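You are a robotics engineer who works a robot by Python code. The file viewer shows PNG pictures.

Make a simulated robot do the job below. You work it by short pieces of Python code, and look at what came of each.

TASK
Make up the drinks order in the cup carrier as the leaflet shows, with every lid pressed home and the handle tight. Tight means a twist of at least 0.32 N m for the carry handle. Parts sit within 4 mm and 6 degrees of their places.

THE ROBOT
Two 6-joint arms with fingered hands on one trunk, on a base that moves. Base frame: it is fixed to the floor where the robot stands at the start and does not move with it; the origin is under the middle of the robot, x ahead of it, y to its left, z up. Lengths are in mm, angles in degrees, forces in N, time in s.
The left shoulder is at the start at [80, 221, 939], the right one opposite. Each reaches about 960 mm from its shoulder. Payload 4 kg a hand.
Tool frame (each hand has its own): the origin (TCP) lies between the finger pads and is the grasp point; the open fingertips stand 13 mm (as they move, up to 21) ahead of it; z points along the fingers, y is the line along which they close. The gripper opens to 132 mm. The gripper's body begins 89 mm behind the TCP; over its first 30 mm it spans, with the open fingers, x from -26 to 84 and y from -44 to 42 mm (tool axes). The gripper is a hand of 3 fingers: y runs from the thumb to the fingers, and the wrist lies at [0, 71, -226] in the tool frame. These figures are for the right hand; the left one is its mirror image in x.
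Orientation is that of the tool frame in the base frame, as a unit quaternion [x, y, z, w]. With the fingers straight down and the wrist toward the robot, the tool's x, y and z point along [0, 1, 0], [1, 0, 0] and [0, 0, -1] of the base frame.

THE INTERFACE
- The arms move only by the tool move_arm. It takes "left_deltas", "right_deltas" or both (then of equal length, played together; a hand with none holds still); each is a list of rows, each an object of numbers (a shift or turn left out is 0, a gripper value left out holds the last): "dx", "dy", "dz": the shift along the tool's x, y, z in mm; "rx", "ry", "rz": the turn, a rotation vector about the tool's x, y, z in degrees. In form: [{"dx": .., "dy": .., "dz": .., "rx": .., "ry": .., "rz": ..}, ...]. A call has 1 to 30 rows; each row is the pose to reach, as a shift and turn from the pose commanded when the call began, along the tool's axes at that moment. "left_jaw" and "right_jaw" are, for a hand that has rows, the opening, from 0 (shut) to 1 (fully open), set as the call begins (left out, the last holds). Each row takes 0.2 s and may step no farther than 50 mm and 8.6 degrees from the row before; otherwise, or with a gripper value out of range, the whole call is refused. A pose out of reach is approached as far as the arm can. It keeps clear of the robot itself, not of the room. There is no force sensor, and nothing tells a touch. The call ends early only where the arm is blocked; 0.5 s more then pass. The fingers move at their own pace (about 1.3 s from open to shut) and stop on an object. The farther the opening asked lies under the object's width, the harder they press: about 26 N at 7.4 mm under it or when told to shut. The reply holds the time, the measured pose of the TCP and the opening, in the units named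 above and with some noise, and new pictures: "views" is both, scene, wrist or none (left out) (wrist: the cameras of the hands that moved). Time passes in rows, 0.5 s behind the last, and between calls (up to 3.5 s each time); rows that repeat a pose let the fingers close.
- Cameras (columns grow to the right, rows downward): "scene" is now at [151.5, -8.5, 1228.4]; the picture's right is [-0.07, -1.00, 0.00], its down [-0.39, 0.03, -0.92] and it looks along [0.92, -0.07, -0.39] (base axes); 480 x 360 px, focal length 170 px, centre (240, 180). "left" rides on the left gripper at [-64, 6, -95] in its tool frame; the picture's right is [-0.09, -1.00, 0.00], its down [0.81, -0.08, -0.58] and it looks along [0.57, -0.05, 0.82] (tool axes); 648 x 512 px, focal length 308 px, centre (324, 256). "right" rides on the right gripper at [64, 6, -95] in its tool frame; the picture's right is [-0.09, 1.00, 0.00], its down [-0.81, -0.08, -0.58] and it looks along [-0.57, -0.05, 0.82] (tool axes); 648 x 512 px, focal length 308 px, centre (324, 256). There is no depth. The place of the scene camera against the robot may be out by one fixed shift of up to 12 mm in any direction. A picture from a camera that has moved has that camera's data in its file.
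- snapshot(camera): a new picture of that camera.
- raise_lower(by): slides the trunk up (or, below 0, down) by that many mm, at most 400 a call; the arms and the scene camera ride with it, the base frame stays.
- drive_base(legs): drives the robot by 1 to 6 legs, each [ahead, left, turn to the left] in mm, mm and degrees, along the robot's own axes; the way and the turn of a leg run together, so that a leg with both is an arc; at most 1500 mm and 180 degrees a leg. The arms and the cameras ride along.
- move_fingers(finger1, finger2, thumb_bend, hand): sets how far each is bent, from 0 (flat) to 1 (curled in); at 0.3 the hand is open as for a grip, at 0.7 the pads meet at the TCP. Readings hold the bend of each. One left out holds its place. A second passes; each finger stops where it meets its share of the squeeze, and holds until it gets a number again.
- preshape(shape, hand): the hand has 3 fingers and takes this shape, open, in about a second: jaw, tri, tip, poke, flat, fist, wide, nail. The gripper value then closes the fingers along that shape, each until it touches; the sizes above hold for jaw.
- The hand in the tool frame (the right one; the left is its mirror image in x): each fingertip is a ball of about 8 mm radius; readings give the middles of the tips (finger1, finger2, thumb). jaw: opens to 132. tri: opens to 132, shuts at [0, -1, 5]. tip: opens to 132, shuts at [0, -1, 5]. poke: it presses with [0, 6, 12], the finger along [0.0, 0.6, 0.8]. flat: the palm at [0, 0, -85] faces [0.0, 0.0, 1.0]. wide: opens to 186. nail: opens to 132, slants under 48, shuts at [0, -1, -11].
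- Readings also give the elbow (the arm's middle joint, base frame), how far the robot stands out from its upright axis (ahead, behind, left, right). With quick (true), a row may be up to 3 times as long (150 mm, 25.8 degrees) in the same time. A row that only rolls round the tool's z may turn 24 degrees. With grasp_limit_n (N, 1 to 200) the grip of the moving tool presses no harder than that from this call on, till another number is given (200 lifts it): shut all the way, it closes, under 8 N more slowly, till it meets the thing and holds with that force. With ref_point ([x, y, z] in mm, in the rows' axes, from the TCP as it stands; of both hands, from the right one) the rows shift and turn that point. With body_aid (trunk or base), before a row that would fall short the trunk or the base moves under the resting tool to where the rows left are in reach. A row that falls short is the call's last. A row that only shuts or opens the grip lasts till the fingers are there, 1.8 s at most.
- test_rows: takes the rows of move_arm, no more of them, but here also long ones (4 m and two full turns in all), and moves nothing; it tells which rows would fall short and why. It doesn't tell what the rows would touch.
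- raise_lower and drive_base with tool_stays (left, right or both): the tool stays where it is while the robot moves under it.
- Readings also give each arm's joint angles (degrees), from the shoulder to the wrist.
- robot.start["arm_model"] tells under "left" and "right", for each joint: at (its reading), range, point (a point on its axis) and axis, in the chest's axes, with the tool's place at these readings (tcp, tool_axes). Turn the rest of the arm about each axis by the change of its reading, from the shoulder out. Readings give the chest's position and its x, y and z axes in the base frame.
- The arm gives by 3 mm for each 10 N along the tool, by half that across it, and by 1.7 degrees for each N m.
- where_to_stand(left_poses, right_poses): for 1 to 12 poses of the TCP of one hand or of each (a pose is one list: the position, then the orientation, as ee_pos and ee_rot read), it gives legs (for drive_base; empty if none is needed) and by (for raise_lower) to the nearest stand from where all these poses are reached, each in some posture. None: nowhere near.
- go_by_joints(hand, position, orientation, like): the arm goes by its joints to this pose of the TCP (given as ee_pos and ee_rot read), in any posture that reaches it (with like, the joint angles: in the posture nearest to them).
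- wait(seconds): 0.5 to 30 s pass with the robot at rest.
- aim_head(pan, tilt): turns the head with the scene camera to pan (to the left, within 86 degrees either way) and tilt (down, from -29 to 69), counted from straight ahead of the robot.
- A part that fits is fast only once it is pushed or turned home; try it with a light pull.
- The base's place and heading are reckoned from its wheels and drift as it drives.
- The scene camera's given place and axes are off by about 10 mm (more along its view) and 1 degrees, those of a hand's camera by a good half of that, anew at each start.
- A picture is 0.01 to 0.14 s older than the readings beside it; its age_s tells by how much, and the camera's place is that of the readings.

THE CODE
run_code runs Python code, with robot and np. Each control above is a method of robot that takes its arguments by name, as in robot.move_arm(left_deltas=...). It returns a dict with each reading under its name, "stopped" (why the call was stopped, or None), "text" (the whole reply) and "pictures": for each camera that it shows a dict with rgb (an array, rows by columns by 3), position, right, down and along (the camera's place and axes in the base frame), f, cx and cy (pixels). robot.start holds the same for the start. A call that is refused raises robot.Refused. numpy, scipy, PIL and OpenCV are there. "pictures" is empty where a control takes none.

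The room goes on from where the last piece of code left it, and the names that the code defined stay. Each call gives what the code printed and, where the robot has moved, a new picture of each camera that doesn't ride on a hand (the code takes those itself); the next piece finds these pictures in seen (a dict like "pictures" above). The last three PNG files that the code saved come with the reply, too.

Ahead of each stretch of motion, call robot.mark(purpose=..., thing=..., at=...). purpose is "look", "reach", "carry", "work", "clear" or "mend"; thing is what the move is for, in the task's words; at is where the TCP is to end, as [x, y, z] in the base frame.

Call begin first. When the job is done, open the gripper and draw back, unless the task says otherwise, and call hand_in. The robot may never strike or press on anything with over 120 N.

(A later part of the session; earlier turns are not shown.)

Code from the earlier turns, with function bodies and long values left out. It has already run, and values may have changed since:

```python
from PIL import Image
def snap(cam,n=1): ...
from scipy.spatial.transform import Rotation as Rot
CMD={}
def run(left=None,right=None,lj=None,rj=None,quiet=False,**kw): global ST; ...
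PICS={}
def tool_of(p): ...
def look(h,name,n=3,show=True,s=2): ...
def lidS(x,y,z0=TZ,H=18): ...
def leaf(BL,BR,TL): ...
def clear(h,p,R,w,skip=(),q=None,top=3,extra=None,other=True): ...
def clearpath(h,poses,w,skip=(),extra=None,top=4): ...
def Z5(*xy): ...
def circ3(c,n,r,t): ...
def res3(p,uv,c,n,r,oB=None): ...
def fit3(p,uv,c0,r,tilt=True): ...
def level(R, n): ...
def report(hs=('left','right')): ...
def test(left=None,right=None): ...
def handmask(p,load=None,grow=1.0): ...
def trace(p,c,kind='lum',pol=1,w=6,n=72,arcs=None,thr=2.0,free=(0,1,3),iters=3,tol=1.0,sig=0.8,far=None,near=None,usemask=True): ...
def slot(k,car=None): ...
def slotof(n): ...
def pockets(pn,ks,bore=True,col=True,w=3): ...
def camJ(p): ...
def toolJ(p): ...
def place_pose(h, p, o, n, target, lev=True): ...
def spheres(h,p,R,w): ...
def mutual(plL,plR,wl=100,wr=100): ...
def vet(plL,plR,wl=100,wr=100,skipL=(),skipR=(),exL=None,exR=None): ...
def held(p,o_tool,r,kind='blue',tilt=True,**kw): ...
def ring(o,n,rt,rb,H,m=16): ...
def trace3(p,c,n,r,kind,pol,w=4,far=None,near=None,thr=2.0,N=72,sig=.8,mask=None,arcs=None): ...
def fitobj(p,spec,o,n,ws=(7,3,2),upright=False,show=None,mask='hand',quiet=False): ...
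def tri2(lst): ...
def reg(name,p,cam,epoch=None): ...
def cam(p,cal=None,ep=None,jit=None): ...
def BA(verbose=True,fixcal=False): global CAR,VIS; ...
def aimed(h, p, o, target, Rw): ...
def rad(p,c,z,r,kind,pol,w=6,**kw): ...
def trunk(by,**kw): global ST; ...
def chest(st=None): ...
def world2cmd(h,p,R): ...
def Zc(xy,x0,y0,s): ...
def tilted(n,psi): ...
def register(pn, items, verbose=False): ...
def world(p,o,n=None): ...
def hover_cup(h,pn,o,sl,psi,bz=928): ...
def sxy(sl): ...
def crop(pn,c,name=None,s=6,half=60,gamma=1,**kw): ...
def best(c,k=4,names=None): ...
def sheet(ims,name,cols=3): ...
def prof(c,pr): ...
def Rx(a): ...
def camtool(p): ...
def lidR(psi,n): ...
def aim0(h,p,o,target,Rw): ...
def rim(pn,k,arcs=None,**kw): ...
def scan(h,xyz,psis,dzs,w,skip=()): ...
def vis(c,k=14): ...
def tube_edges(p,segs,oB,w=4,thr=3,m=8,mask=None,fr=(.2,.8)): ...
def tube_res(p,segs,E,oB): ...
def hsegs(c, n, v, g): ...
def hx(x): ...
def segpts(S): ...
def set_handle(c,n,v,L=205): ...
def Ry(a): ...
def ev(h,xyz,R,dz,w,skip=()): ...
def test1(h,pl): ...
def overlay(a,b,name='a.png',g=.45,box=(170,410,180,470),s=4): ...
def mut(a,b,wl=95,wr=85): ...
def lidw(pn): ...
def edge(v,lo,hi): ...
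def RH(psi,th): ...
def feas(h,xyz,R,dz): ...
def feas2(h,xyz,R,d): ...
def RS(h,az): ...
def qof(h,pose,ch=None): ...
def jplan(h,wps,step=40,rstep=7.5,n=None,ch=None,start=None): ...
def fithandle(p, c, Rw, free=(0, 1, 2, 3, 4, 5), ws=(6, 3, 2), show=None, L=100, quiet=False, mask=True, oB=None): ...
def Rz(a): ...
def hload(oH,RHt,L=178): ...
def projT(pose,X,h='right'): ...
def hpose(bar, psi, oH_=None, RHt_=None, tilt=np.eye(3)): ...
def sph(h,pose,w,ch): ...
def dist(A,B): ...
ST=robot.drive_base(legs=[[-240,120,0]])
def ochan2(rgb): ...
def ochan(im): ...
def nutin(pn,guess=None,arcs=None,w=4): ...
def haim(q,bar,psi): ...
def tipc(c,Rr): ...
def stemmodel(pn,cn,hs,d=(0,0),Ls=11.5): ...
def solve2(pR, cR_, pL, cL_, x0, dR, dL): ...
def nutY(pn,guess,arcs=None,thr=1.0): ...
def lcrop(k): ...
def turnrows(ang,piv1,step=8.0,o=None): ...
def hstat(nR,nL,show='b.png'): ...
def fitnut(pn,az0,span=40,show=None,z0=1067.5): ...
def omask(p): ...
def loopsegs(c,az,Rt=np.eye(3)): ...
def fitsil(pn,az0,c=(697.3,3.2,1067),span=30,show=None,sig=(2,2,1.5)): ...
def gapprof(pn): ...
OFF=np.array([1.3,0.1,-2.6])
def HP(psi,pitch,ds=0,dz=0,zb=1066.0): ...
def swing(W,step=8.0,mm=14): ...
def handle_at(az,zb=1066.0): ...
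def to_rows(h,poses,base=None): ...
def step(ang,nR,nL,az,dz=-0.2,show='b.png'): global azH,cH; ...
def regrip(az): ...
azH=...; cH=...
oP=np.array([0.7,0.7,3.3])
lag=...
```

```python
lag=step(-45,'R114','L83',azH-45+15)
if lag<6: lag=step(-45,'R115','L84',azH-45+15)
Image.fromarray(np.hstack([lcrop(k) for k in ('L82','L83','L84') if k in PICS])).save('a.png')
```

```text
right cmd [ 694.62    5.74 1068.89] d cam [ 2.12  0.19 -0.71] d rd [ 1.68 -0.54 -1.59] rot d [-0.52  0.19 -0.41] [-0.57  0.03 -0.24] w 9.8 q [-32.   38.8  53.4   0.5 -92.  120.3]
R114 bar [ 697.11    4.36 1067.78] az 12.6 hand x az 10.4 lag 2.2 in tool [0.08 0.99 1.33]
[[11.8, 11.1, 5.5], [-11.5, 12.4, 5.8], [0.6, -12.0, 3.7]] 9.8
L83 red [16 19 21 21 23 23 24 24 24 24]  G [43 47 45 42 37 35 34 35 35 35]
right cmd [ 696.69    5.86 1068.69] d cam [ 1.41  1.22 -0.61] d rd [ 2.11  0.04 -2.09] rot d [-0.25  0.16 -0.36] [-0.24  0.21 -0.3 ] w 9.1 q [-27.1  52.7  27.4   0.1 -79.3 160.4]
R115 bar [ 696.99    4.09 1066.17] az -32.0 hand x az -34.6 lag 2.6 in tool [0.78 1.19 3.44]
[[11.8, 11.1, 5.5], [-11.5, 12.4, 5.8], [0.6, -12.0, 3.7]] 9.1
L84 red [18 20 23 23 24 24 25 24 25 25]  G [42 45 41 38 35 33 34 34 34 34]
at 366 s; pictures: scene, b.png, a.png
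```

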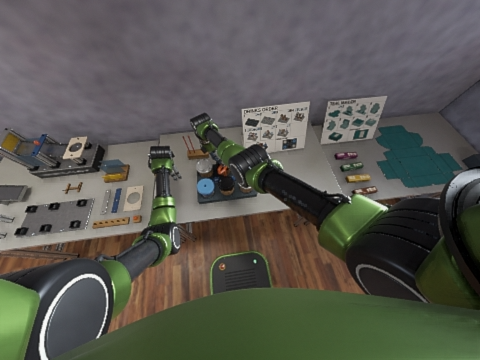

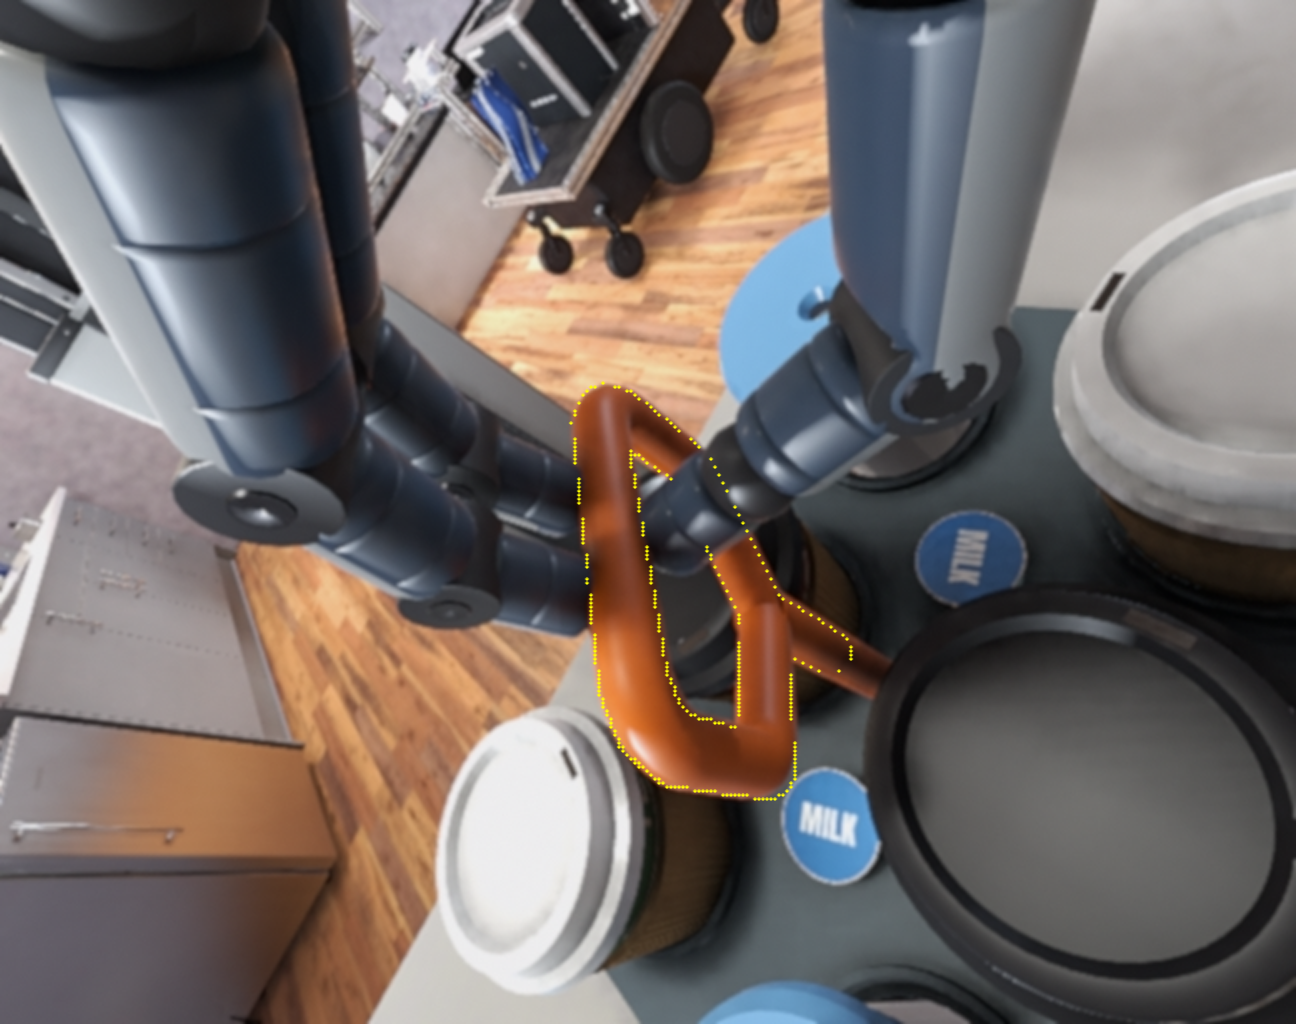

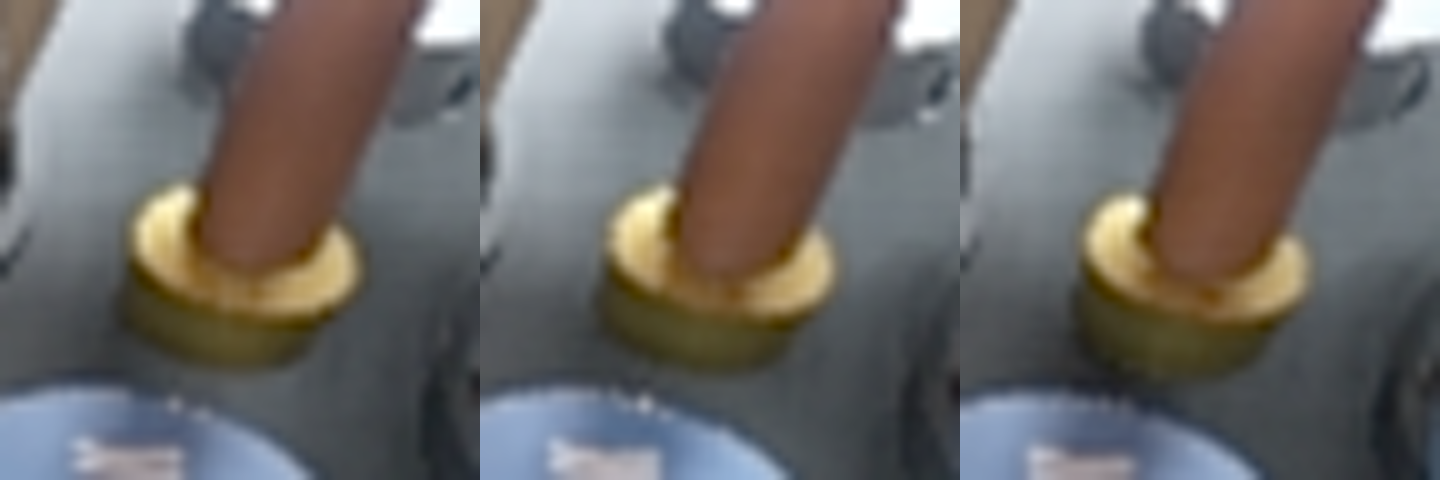

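```python
if regrip(-32.0):
    q=look('right','R116',show=False);cH,azH=fitsil('R116',148,span=10,c=(697.3,3.2,1065.3));t,R=q['tool'];o=R.T@(cH-t)
    if abs(o[1])<2.5 and 0<o[2]<5.2:
        run(None,[CMD['right']],rj=0.0);print(ST['right_fingertips'])
        oP=np.array([0.7,0.7,min(o[2],3.5)])
        robot.mark(purpose='work',thing='carry handle',at=[697.0,3.0,1066.0])
        lag=step(-45,'R117','L85',148-45+15,dz=-1.3)
        if lag<6: lag=step(-30,'R118','L86',azH-30+12)
Image.fromarray(np.hstack([lcrop(k) for k in ('L84','L85','L86') if k in PICS])).save('a.png')
```

```text
29 (15.0, 'hl0', 'thumbT')
right rows 29 worst err 0.0 min margin 5.8
right clearance [(16.7, 'hl0', 'thumbT', 0), (17.6, 'hl1', 'thumbT', 14), (28.7, 'hl3', 'thumbT', 0), (29.6, 'hl4', 'thumbT', 0)]
between arms (np.float64(35.2), 9)
right cmd [ 694.65    2.09 1070.49] d cam [ 0.45  1.16 -0.62] d rd [-0.15  0.11 -2.29] rot d [-0.37  0.1  -0.26] [-0.21  0.11 -0.12] w 47.8 q [ -19.7   17.6   88.1   -0.8 -106.5  -29.6]
R116 bar [ 695.96    5.31 1066.38] az 148.2 hand x az 147.7 lag 0.5 in tool [ 0.38 -0.47  4.1 ]
right cmd [ 694.65    2.09 1070.49] d cam [ 0.52  1.4  -0.76] d rd [-0.05  0.31 -2.29] rot d [-0.34  0.06 -0.33] [-0.31  0.18 -0.23] w 9.8 q [ -19.7   17.5   88.1   -0.7 -106.5  -29.5]
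[[12.6, 11.1, 5.4], [-11.7, 11.7, 5.4], [0.0, -14.6, 3.5]]
right cmd [ 693.28    2.   1069.19] d cam [ 2.69  0.68 -1.14] d rd [ 2.02  1.5  -0.89] rot d [-0.26 -0.27 -0.34] [-0.29 -0.43 -0.38] w 10.7 q [ -27.8   16.8   88.8   -0.1 -106.3   23.8]
R117 bar [ 697.65    3.9  1065.69] az 106.5 hand x az 102.7 lag 3.8 in tool [ 0.83 -0.01  3.03]
[[11.7, 9.9, 4.4], [-11.7, 11.7, 5.4], [-0.3, -13.3, 2.5]] 10.7
L85 red [17 19 21 22 25 25 24 24 24 24]  G [45 49 46 43 36 34 34 35 36 36]
right cmd [ 692.97    3.43 1068.99] d cam [ 2.92  1.11 -0.2 ] d rd [ 2.83  0.97 -0.79] rot d [-0.22 -0.32 -0.41] [-0.08 -0.3  -0.45] w 10.7 q [ -31.8   21.5   81.9    0.5 -103.7   58. ]
R118 bar [ 698.15    4.55 1064.83] az 75.6 hand x az 72.6 lag 3.0 in tool [ 0.69 -0.83  4.42]
[[11.7, 9.9, 4.4], [-11.7, 11.7, 5.4], [-0.3, -13.3, 2.5]] 10.7
L86 red [17 19 21 23 25 25 24 24 24 24]  G [42 47 44 40 34 32 32 33 34 34]
at 379 s; pictures: scene, b.png, a.png
```

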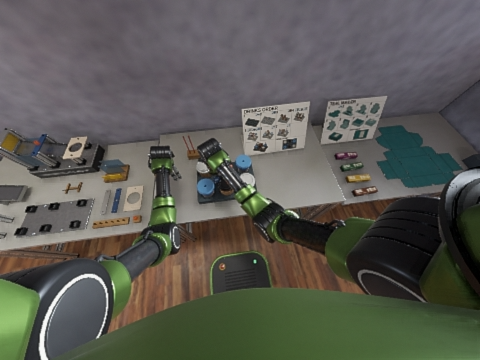

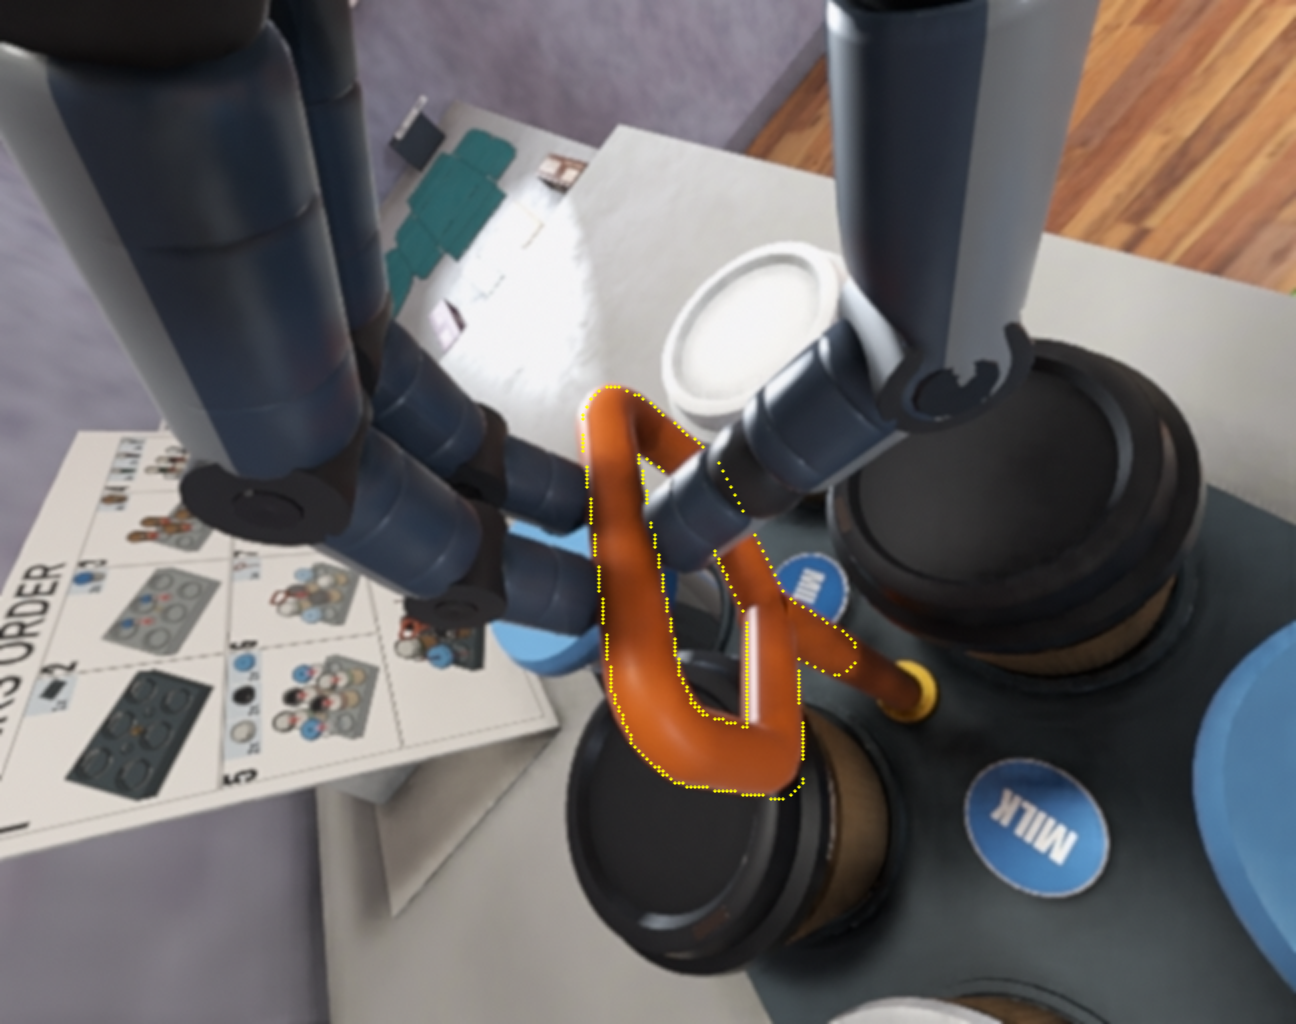

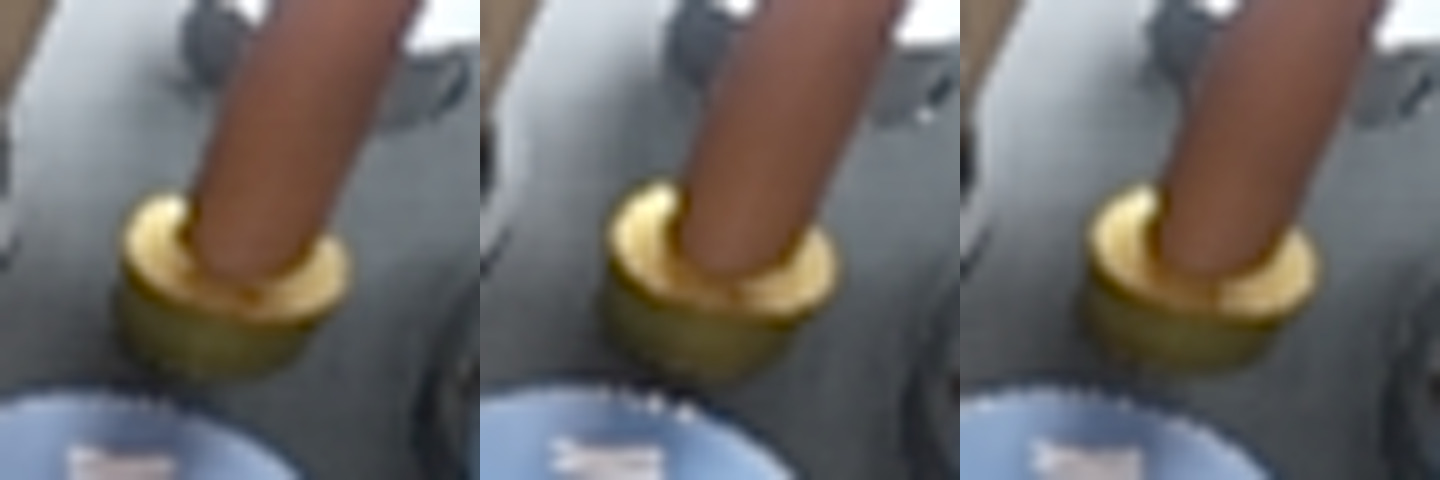

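```python
lag=step(-50,'R119','L87',azH-50+15,dz=0)
if lag<6: lag=step(-56,'R120','L88',azH-56+15,dz=0)
Image.fromarray(np.hstack([lcrop(k) for k in ('L86','L87','L88') if k in PICS])).save('a.png')
```

```text
right cmd [ 694.08    5.55 1068.99] d cam [ 2.18 -0.32 -0.76] d rd [ 2.32 -0.65 -1.79] rot d [-0.68 -0.25 -0.45] [-0.53 -0.2  -0.46] w 10.6 q [-32.8  34.9  60.2   0.3 -94.9 109. ]
R119 bar [ 696.83    3.96 1066.27] az 25.9 hand x az 22.5 lag 3.4 in tool [ 0.04 -0.18  2.4 ]
[[11.7, 9.9, 4.4], [-11.7, 11.7, 5.4], [-0.3, -13.3, 2.5]] 10.6
L87 red [17 19 22 23 25 25 24 23 24 24]  G [46 49 45 40 33 31 32 32 32 33]
right cmd [ 696.71    5.98 1068.99] d cam [ 0.84 -1.19 -1.62] d rd [ 2.19 -1.88 -1.69] rot d [-0.49 -0.02 -0.43] [-0.66  0.05 -0.48] w 10.7 q [-27.4  52.8  27.3  -0.2 -79.4 159.5]
R120 bar [ 696.96    2.79 1065.52] az -29.6 hand x az -33.4 lag 3.8 in tool [0.61 0.37 2.69]
[[11.7, 9.9, 4.4], [-11.7, 11.7, 5.4], [-0.3, -13.3, 2.5]] 10.7
L88 red [19 22 24 26 27 25 25 25 25 25]  G [42 43 39 35 32 34 35 36 36 36]
at 383 s; pictures: scene, b.png, a.png
```

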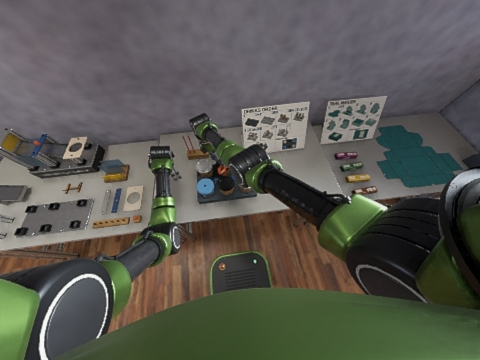

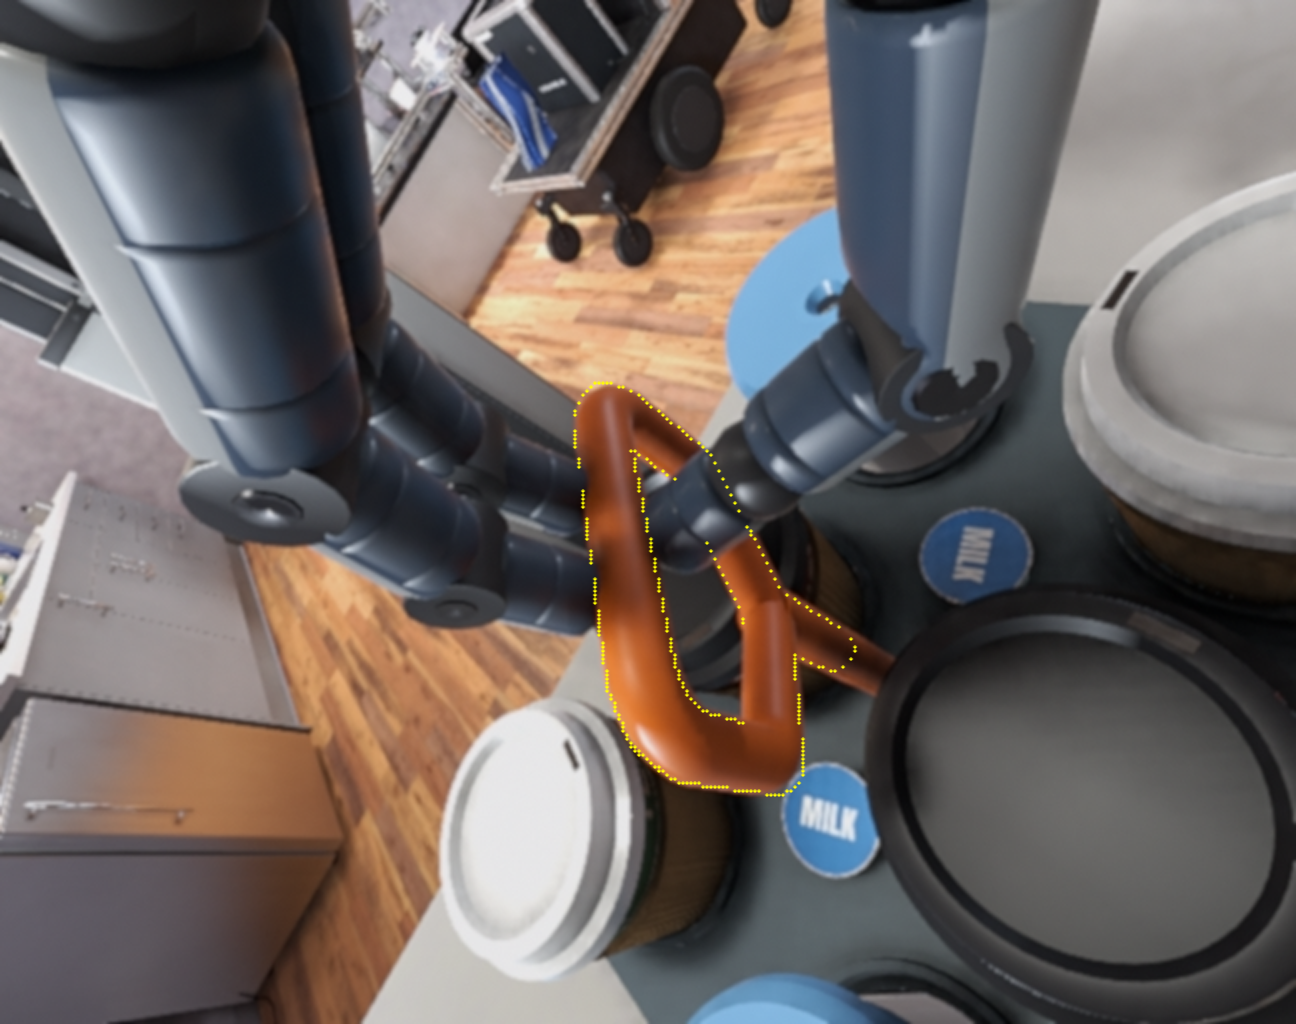

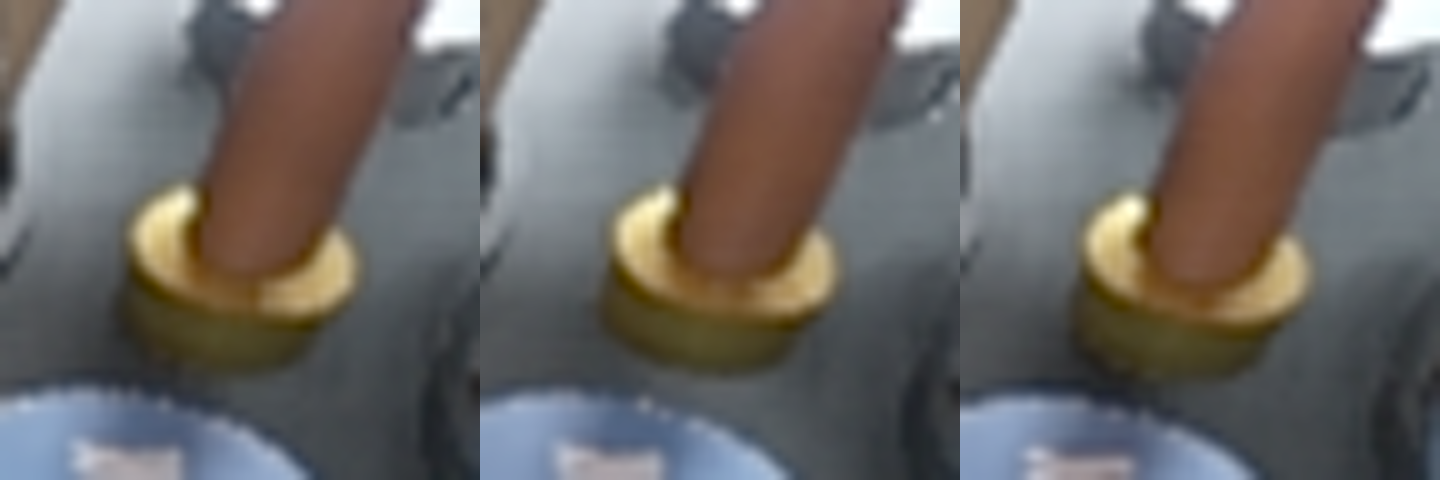

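```python
if regrip(-29.6):
    q=look('right','R121',show=False);cH,azH=fitsil('R121',150.4,span=10,c=(697.3,3.2,1064.8));t,R=q['tool'];o=R.T@(cH-t)
    if abs(o[1])<2.5 and 0<o[2]<7:
        if o[2]>3.6:
            cp,cR=CMD['right'];run(None,[(cp+cR@np.array([0,o[1]-.2,o[2]-2.6]),cR)],rj=0.2);o=np.array([o[0],.2,2.6])
        run(None,[CMD['right']],rj=0.0);print(ST['right_fingertips'])
        oP=np.array([0.7,0.5,min(o[2],3.5)])
        robot.mark(purpose='work',thing='carry handle',at=[697.0,3.0,1066.0])
        lag=step(-45,'R122','L89',150-45+15,dz=-0.5)
        if lag<6: lag=step(-35,'R123','L90',azH-35+14)
Image.fromarray(np.hstack([lcrop(k) for k in ('L88','L89','L90') if k in PICS])).save('a.png')
```

```text
29 (14.8, 'hl0', 'thumbT')
right rows 29 worst err 0.0 min margin 5.9
right clearance [(16.6, 'hl0', 'thumbT', 28), (17.4, 'hl1', 'thumbT', 14), (29.2, 'hl3', 'thumbT', 0), (29.7, 'hl4', 'thumbT', 0)]
between arms (np.float64(35.3), 9)
right cmd [ 694.74    2.07 1070.49] d cam [ 2.88 -1.7  -1.59] d rd [ 1.46 -0.57 -2.39] rot d [-0.22 -0.11 -0.31] [-0.09 -0.08 -0.31] w 47.2 q [ -19.3   17.7   87.6   -0.8 -106.   -32.3]
R121 bar [ 697.36    2.82 1065.47] az 150.5 hand x az 150.1 lag 0.4 in tool [ 1.45 -0.59  3.91]
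right cmd [ 694.84    2.25 1068.97] d cam [ 2.34  0.24 -0.18] d rd [ 1.46  0.35 -2.27] rot d [-0.11 -0.15 -0.33] [-0.09 -0.08 -0.31] w 32.1 q [ -19.3   17.8   87.4   -0.8 -105.8  -32.2]
right cmd [ 694.84    2.25 1068.97] d cam [ 2.63 -1.13 -2.71] d rd [ 1.36  0.55 -4.07] rot d [-0.07 -0.12 -0.48] [-0.32 -0.09 -0.47] w 10.8 q [ -19.4   17.7   87.3   -0.7 -105.7  -32.2]
[[12.1, 11.3, 4.0], [-11.8, 10.7, 5.8], [0.3, -13.2, 3.3]]
right cmd [ 694.03    2.09 1068.47] d cam [ 1.54  0.43 -2.42] d rd [ 1.67  0.51 -2.77] rot d [-0.16 -0.1  -0.01] [-0.1  -0.03 -0.  ] w 10.7 q [ -27.2   16.6   88.9    0.1 -106.2   20.6]
R122 bar [ 696.39    4.29 1065.03] az 108.4 hand x az 105.4 lag 3.0 in tool [1.49 0.34 1.58]
[[11.8, 10.6, 3.3], [-11.8, 10.7, 5.8], [0.3, -13.2, 3.3]] 10.7
L89 red [18 19 21 23 25 24 24 23 23 23]  G [45 49 46 39 34 32 33 34 35 35]
right cmd [ 693.66    3.32 1068.27] d cam [ 2.59 -0.83 -2.84] d rd [ 1.14 -0.52 -2.37] rot d [-0.43 -0.08 -0.09] [-0.43 -0.08  0.02] w 10.7 q [ -32.    22.1   80.8    0.4 -103.4   60.5]
R123 bar [ 697.81    3.61 1063.62] az 72.9 hand x az 70.3 lag 2.6 in tool [ 1.59 -0.29  2.09]
[[11.8, 10.6, 3.3], [-11.8, 10.7, 5.8], [0.3, -13.2, 3.3]] 10.7
L90 red [17 20 22 25 25 24 24 24 24 24]  G [40 43 40 32 31 32 33 34 34 35]
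at 397 s; pictures: scene, b.png, a.png
```

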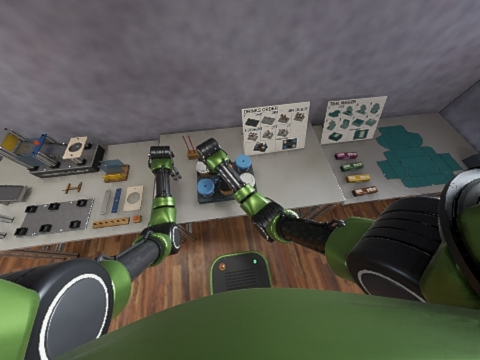

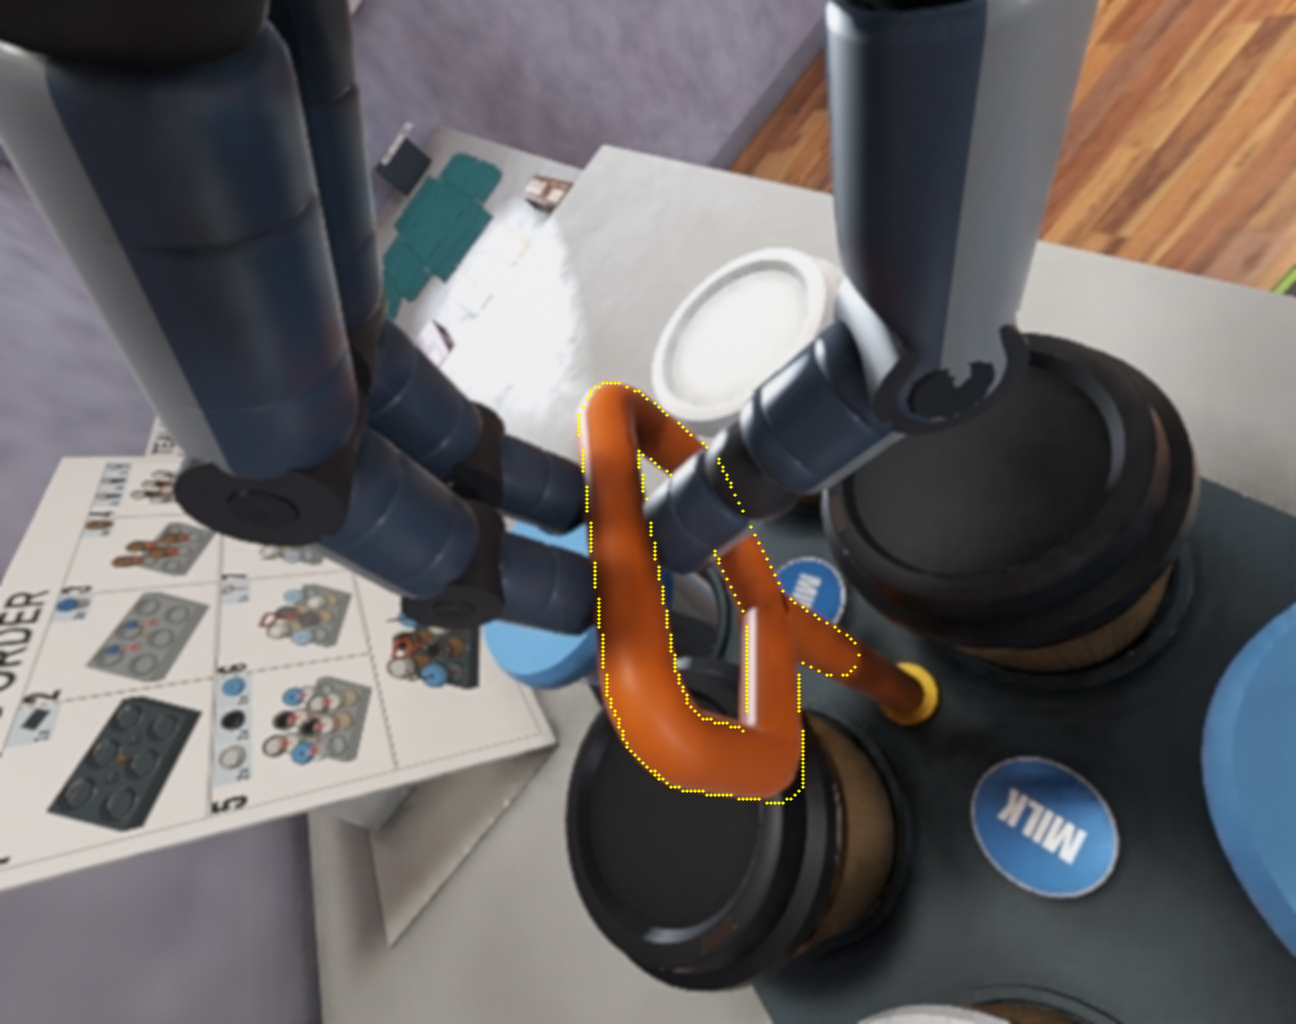

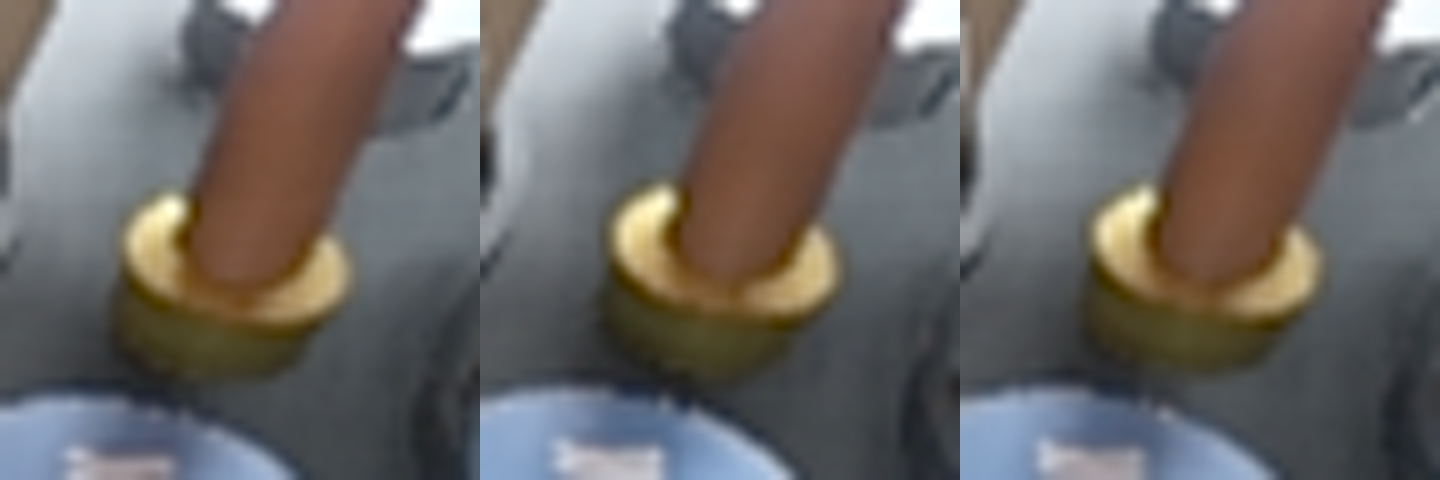

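```python
lag=step(-50,'R124','L91',azH-50+15,dz=-0.2)
if lag<6: lag=step(-55,'R125','L92',azH-55+15,dz=-0.2)
Image.fromarray(np.hstack([lcrop(k) for k in ('L90','L91','L92') if k in PICS])).save('a.png')
```

```text
right cmd [ 694.44    4.95 1068.07] d cam [ 2.12 -0.94 -1.97] d rd [ 1.36  0.45 -2.67] rot d [-0.35  0.22 -0.21] [-0.56 -0.01 -0.14] w 10.2 q [-32.5  35.6  58.9   0.6 -94.3 111.1]
R124 bar [ 697.31    3.99 1066.15] az 23.1 hand x az 20.2 lag 2.9 in tool [0.7  0.25 0.13]
[[11.8, 10.6, 3.3], [-11.8, 10.7, 5.8], [0.3, -13.2, 3.3]] 10.2
L91 red [18 21 23 26 26 25 24 24 24 24]  G [38 41 40 34 32 32 33 34 34 34]
right cmd [ 696.37    5.36 1067.87] d cam [ 2.18 -0.22 -2.41] d rd [-0.07 -0.36 -3.27] rot d [-0.27 -0.13 -0.23] [-0.35 -0.03 -0.31] w 9.9 q [-27.1  52.4  27.8  -0.1 -79.3 160.8]
R125 bar [ 698.56    3.12 1064.59] az -31.8 hand x az -34.8 lag 3.1 in tool [1.16 0.73 1.72]
[[11.8, 10.6, 3.3], [-11.8, 10.7, 5.8], [0.3, -13.2, 3.3]] 9.9
L92 red [19 21 24 27 26 25 24 24 25 25]  G [42 46 41 34 33 34 35 36 36 36]
at 401 s; pictures: scene, b.png, a.png
```

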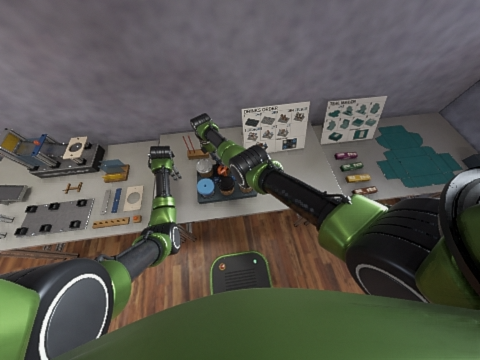

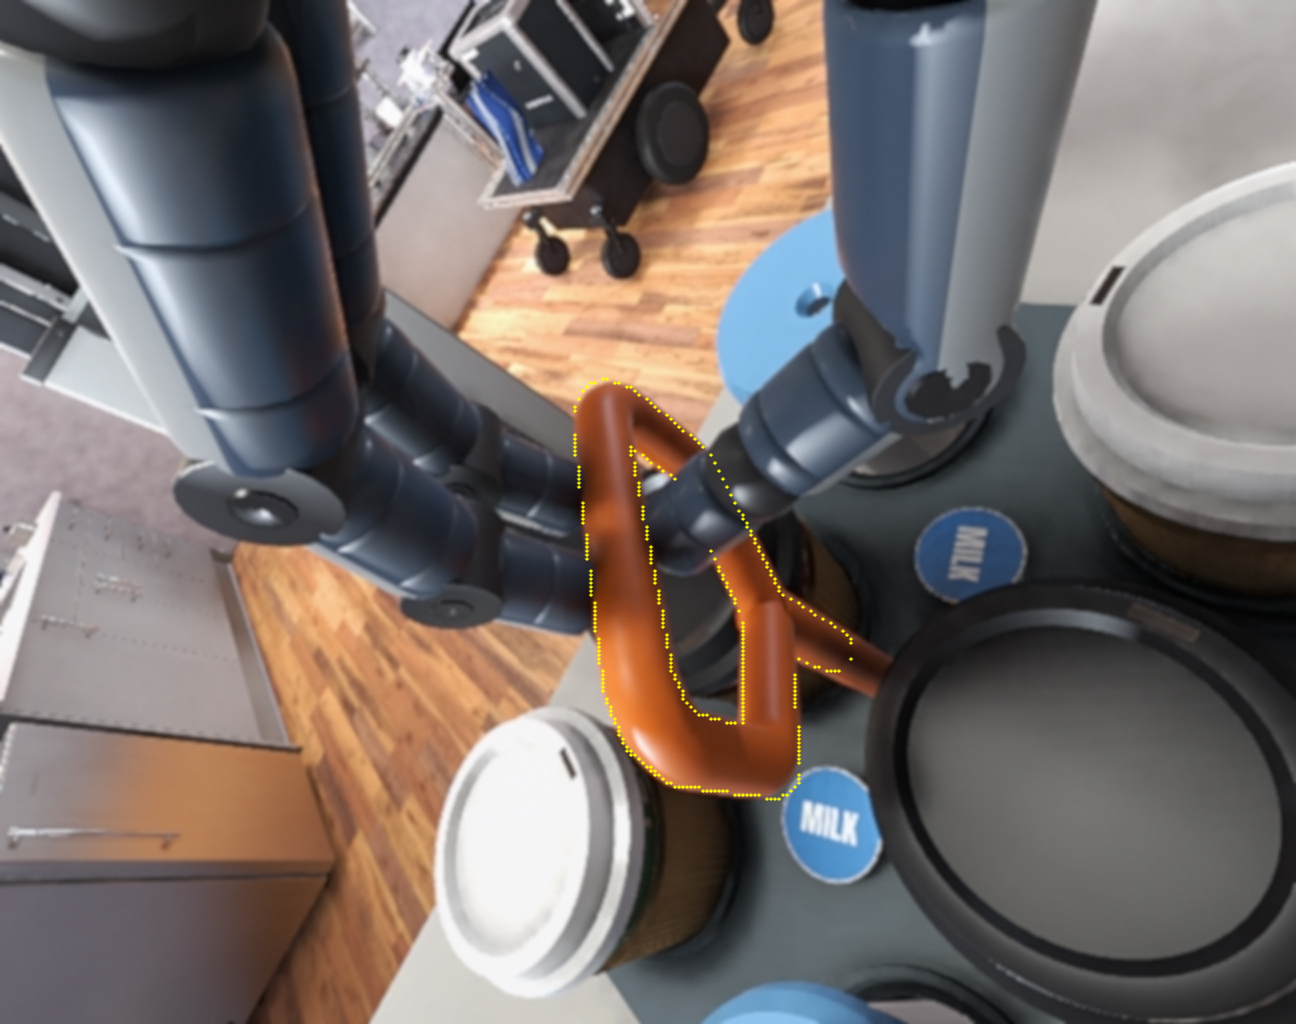

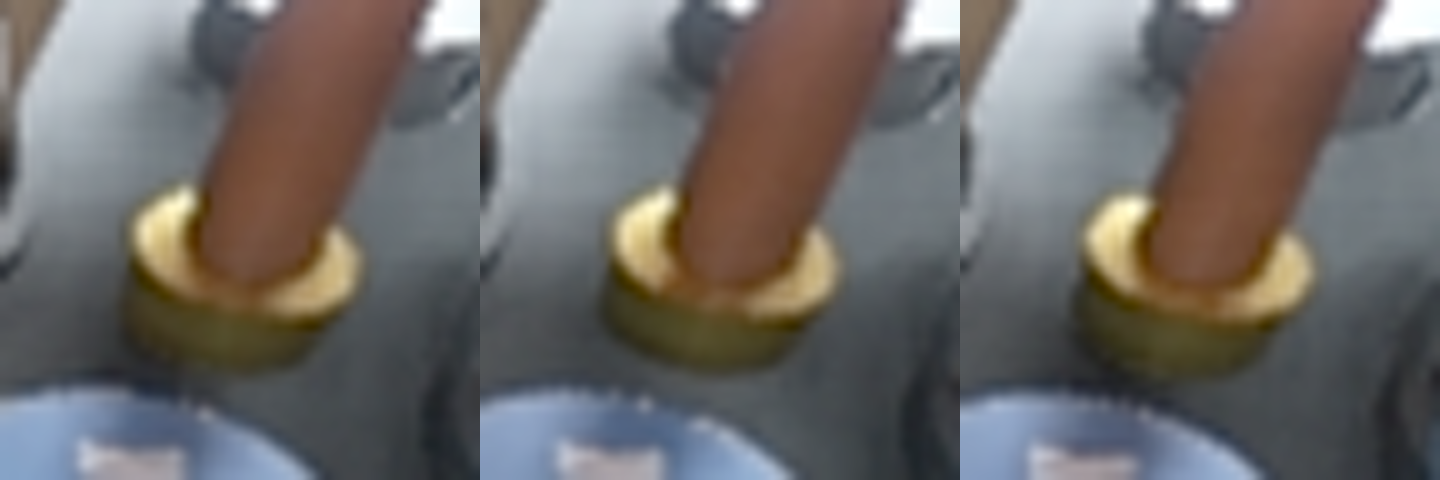

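```python
def regrip(az,zb=1063.6):
    handle_at(az,zb);ps=az+90
    W=[(ps-182.5,39,0,0),(ps-180,34,-10,14),(-107,29,-28,38),(-65,33,-34,43),(-25,43,-38,42),(5,46,-37,38),(ps-15,45,-34,35),(ps-1.3,40,-15,18),(ps,39,0,0)]
    V=swing(W);cp,cR=CMD['right'];sh=np.array([-1.0,1.0,0.6]);pl=[(cp+[0,0,.3],cR)]+[(HP(*v,zb=zb)[0]+sh*min(1,i/20),HP(*v)[1]) for i,v in enumerate(V)]
    print(len(pl),min(clear('right',p_+OFF,R_,47,('table',),None,1)[0] for p_,R_ in pl))
    if len(pl)<=30 and vet(None,pl,wl=95,wr=47):
        robot.mark(purpose='reach',thing='carry handle, new grip for the next stroke',at=[697.0,3.0,1066.0])
        return run(None,pl,rj=0.36)
if regrip(-31.8):
    q=look('right','R126',show=False);cH,azH=fitsil('R126',148.2,span=10,c=(697.3,3.2,1064.4));t,R=q['tool'];o=R.T@(cH-t)
    if abs(o[1])<2.5 and -1<o[2]<5:
        run(None,[CMD['right']],rj=0.0);print(ST['right_fingertips'])
        oP=np.array([0.9,0.5,np.clip(o[2],2,3.5)])
        robot.mark(purpose='work',thing='carry handle',at=[697.0,3.0,1065.0])
        lag=step(-45,'R127','L93',148-45+15,dz=-0.5)
        if lag<6: lag=step(-40,'R128','L94',azH-40+15)
Image.fromarray(np.hstack([lcrop(k) for k in ('L92','L93','L94') if k in PICS])).save('a.png')
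```

```text
29 (15.0, 'hl0', 'thumbT')
right rows 29 worst err 0.0 min margin 6.2
right clearance [(16.0, 'hl0', 'thumbT', 0), (17.6, 'hl1', 'thumbT', 14), (28.8, 'hl3', 'thumbT', 0), (29.5, 'hl4', 'thumbT', 0)]
between arms (np.float64(35.3), 9)
right cmd [ 694.66    2.19 1068.79] d cam [ 1.87  0.79 -0.78] d rd [ 0.64 -0.29 -1.49] rot d [ 0.04  0.07 -0.35] [ 0.   -0.06 -0.36] w 47.2 q [ -19.7   17.4   87.9   -0.5 -106.   -29.6]
R126 bar [ 696.86    4.8  1065.06] az 148.2 hand x az 147.9 lag 0.4 in tool [ 0.68 -0.51  3.37]
right cmd [ 694.66    2.19 1068.79] d cam [ 1.55 -0.35 -2.61] d rd [ 0.34 -0.59 -3.29] rot d [ 0.05 -0.05 -0.45] [ 0.   -0.06 -0.36] w 9.3 q [ -19.7   17.4   87.8   -0.5 -105.9  -29.5]
[[11.6, 10.7, 4.7], [-12.9, 10.4, 5.0], [-0.2, -13.1, 2.1]]
right cmd [ 693.56    1.85 1068.29] d cam [ 1.77  0.89 -2.52] d rd [ 1.44  1.45 -2.19] rot d [-0.43 -0.08  0.29] [-0.47 -0.17  0.33] w 9.4 q [ -27.7   16.7   88.8   -0.1 -106.4   22.9]
R127 bar [ 696.55    3.97 1064.4 ] az 114.4 hand x az 103.5 lag 10.9 in tool [0.92 0.28 1.98]
[[11.9, 9.0, 2.8], [-11.7, 11.5, 5.8], [-0.2, -13.1, 2.1]] 9.4
L93 red [20 22 25 27 25 23 23 22 22 23]  G [37 40 36 30 30 32 33 34 35 36]
at 414 s; pictures: scene, b.png, a.png
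```

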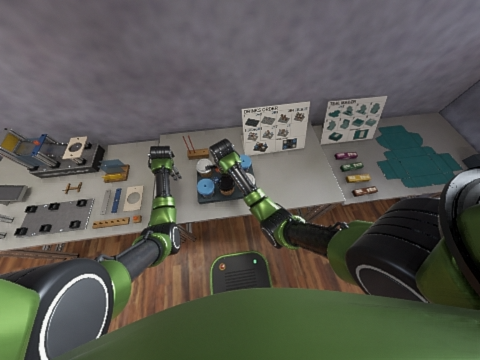

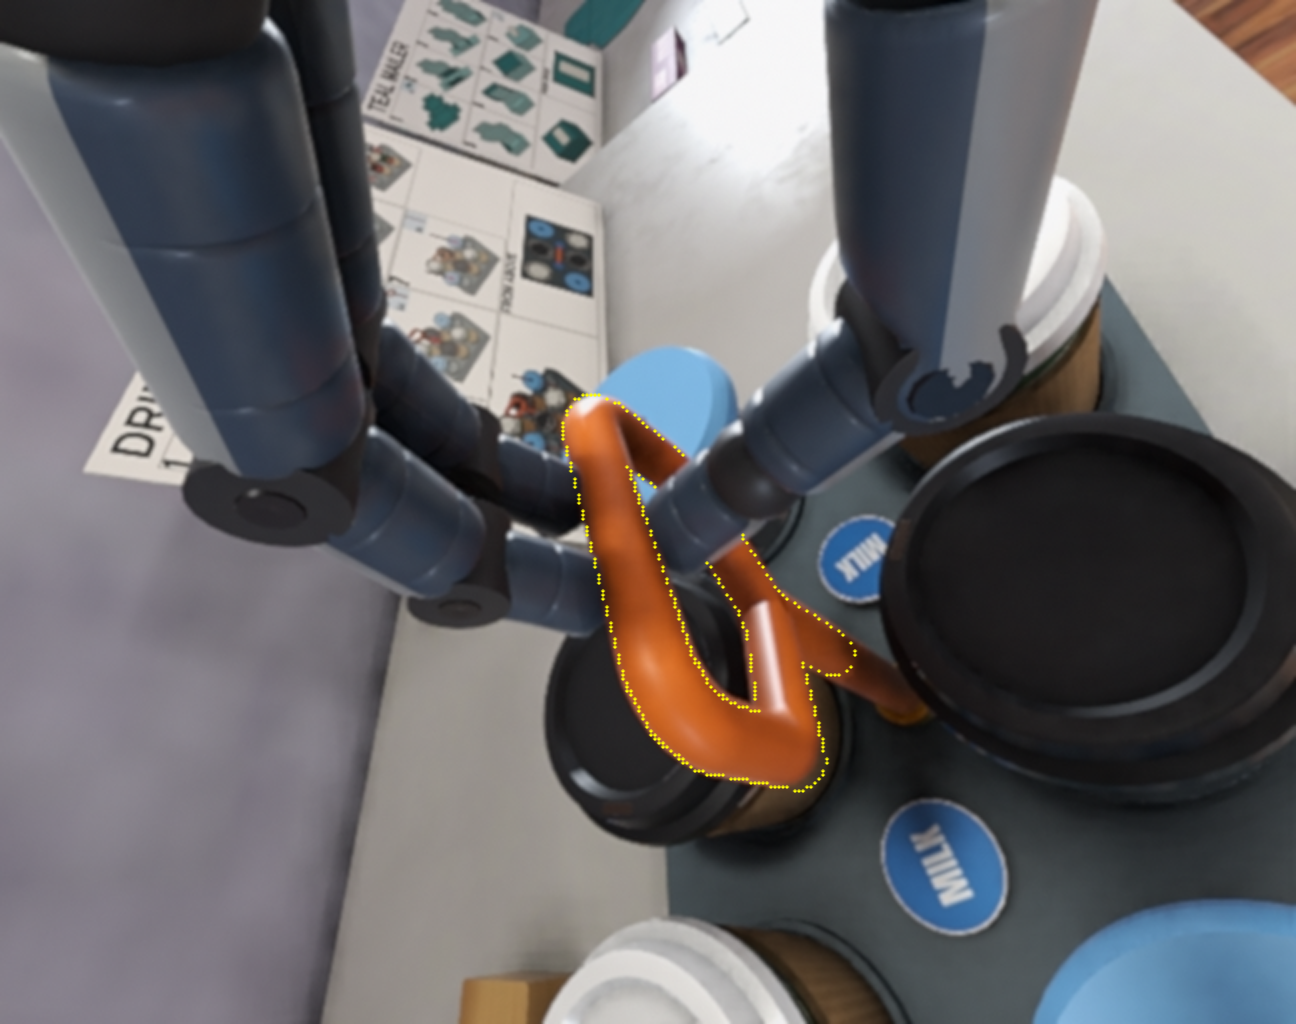

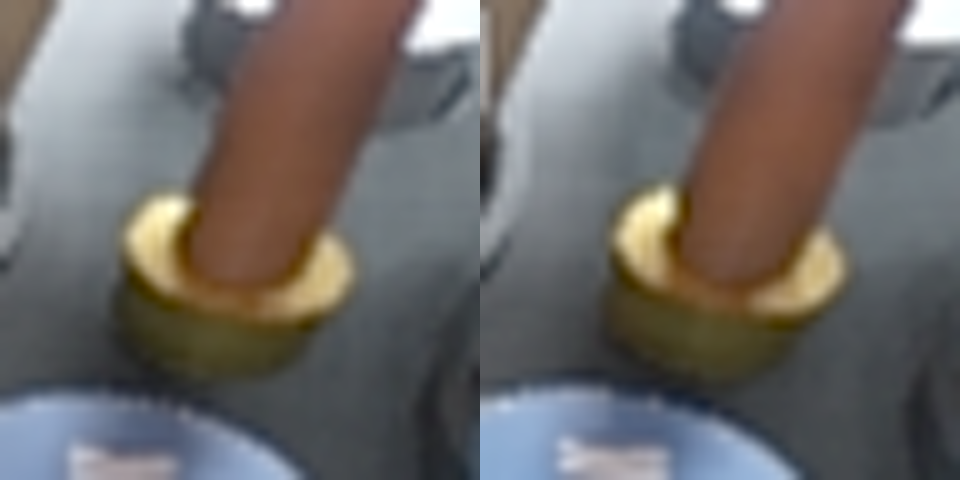

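```python
def twist():
    v=[]
    for i in range(4):
        p=reg('tmp',snap('right',1),'right');t,R=tool_of(p);v.append(np.degrees(Rot.from_matrix(R@CMD['right'][1].T).as_rotvec()))
    return np.mean(v,0)
print(twist())
lag=step(-10,'R128','L94',azH-5,dz=0);print(twist())
```

```text
[-0.43 -0.08  0.29]
right cmd [ 693.34    2.26 1068.29] d cam [ 1.95  0.81 -2.78] d rd [ 1.66  1.34 -2.19] rot d [-0.4  -0.18  0.23] [-0.37 -0.19  0.28] w 9.5 q [ -29.3   17.8   87.2    0.1 -105.7   34.6]
R128 bar [ 696.75    4.1  1063.85] az 108.7 hand x az 93.4 lag 15.3 in tool [0.94 0.13 2.24]
[[11.9, 9.0, 2.8], [-12.2, 13.2, 5.6], [-0.2, -13.1, 2.1]] 9.5
L94 red [18 20 23 27 27 24 24 24 24 24]  G [40 44 40 30 28 30 32 32 33 33]
[-0.4  -0.18  0.23]
at 415 s; pictures: scene, b.png
```

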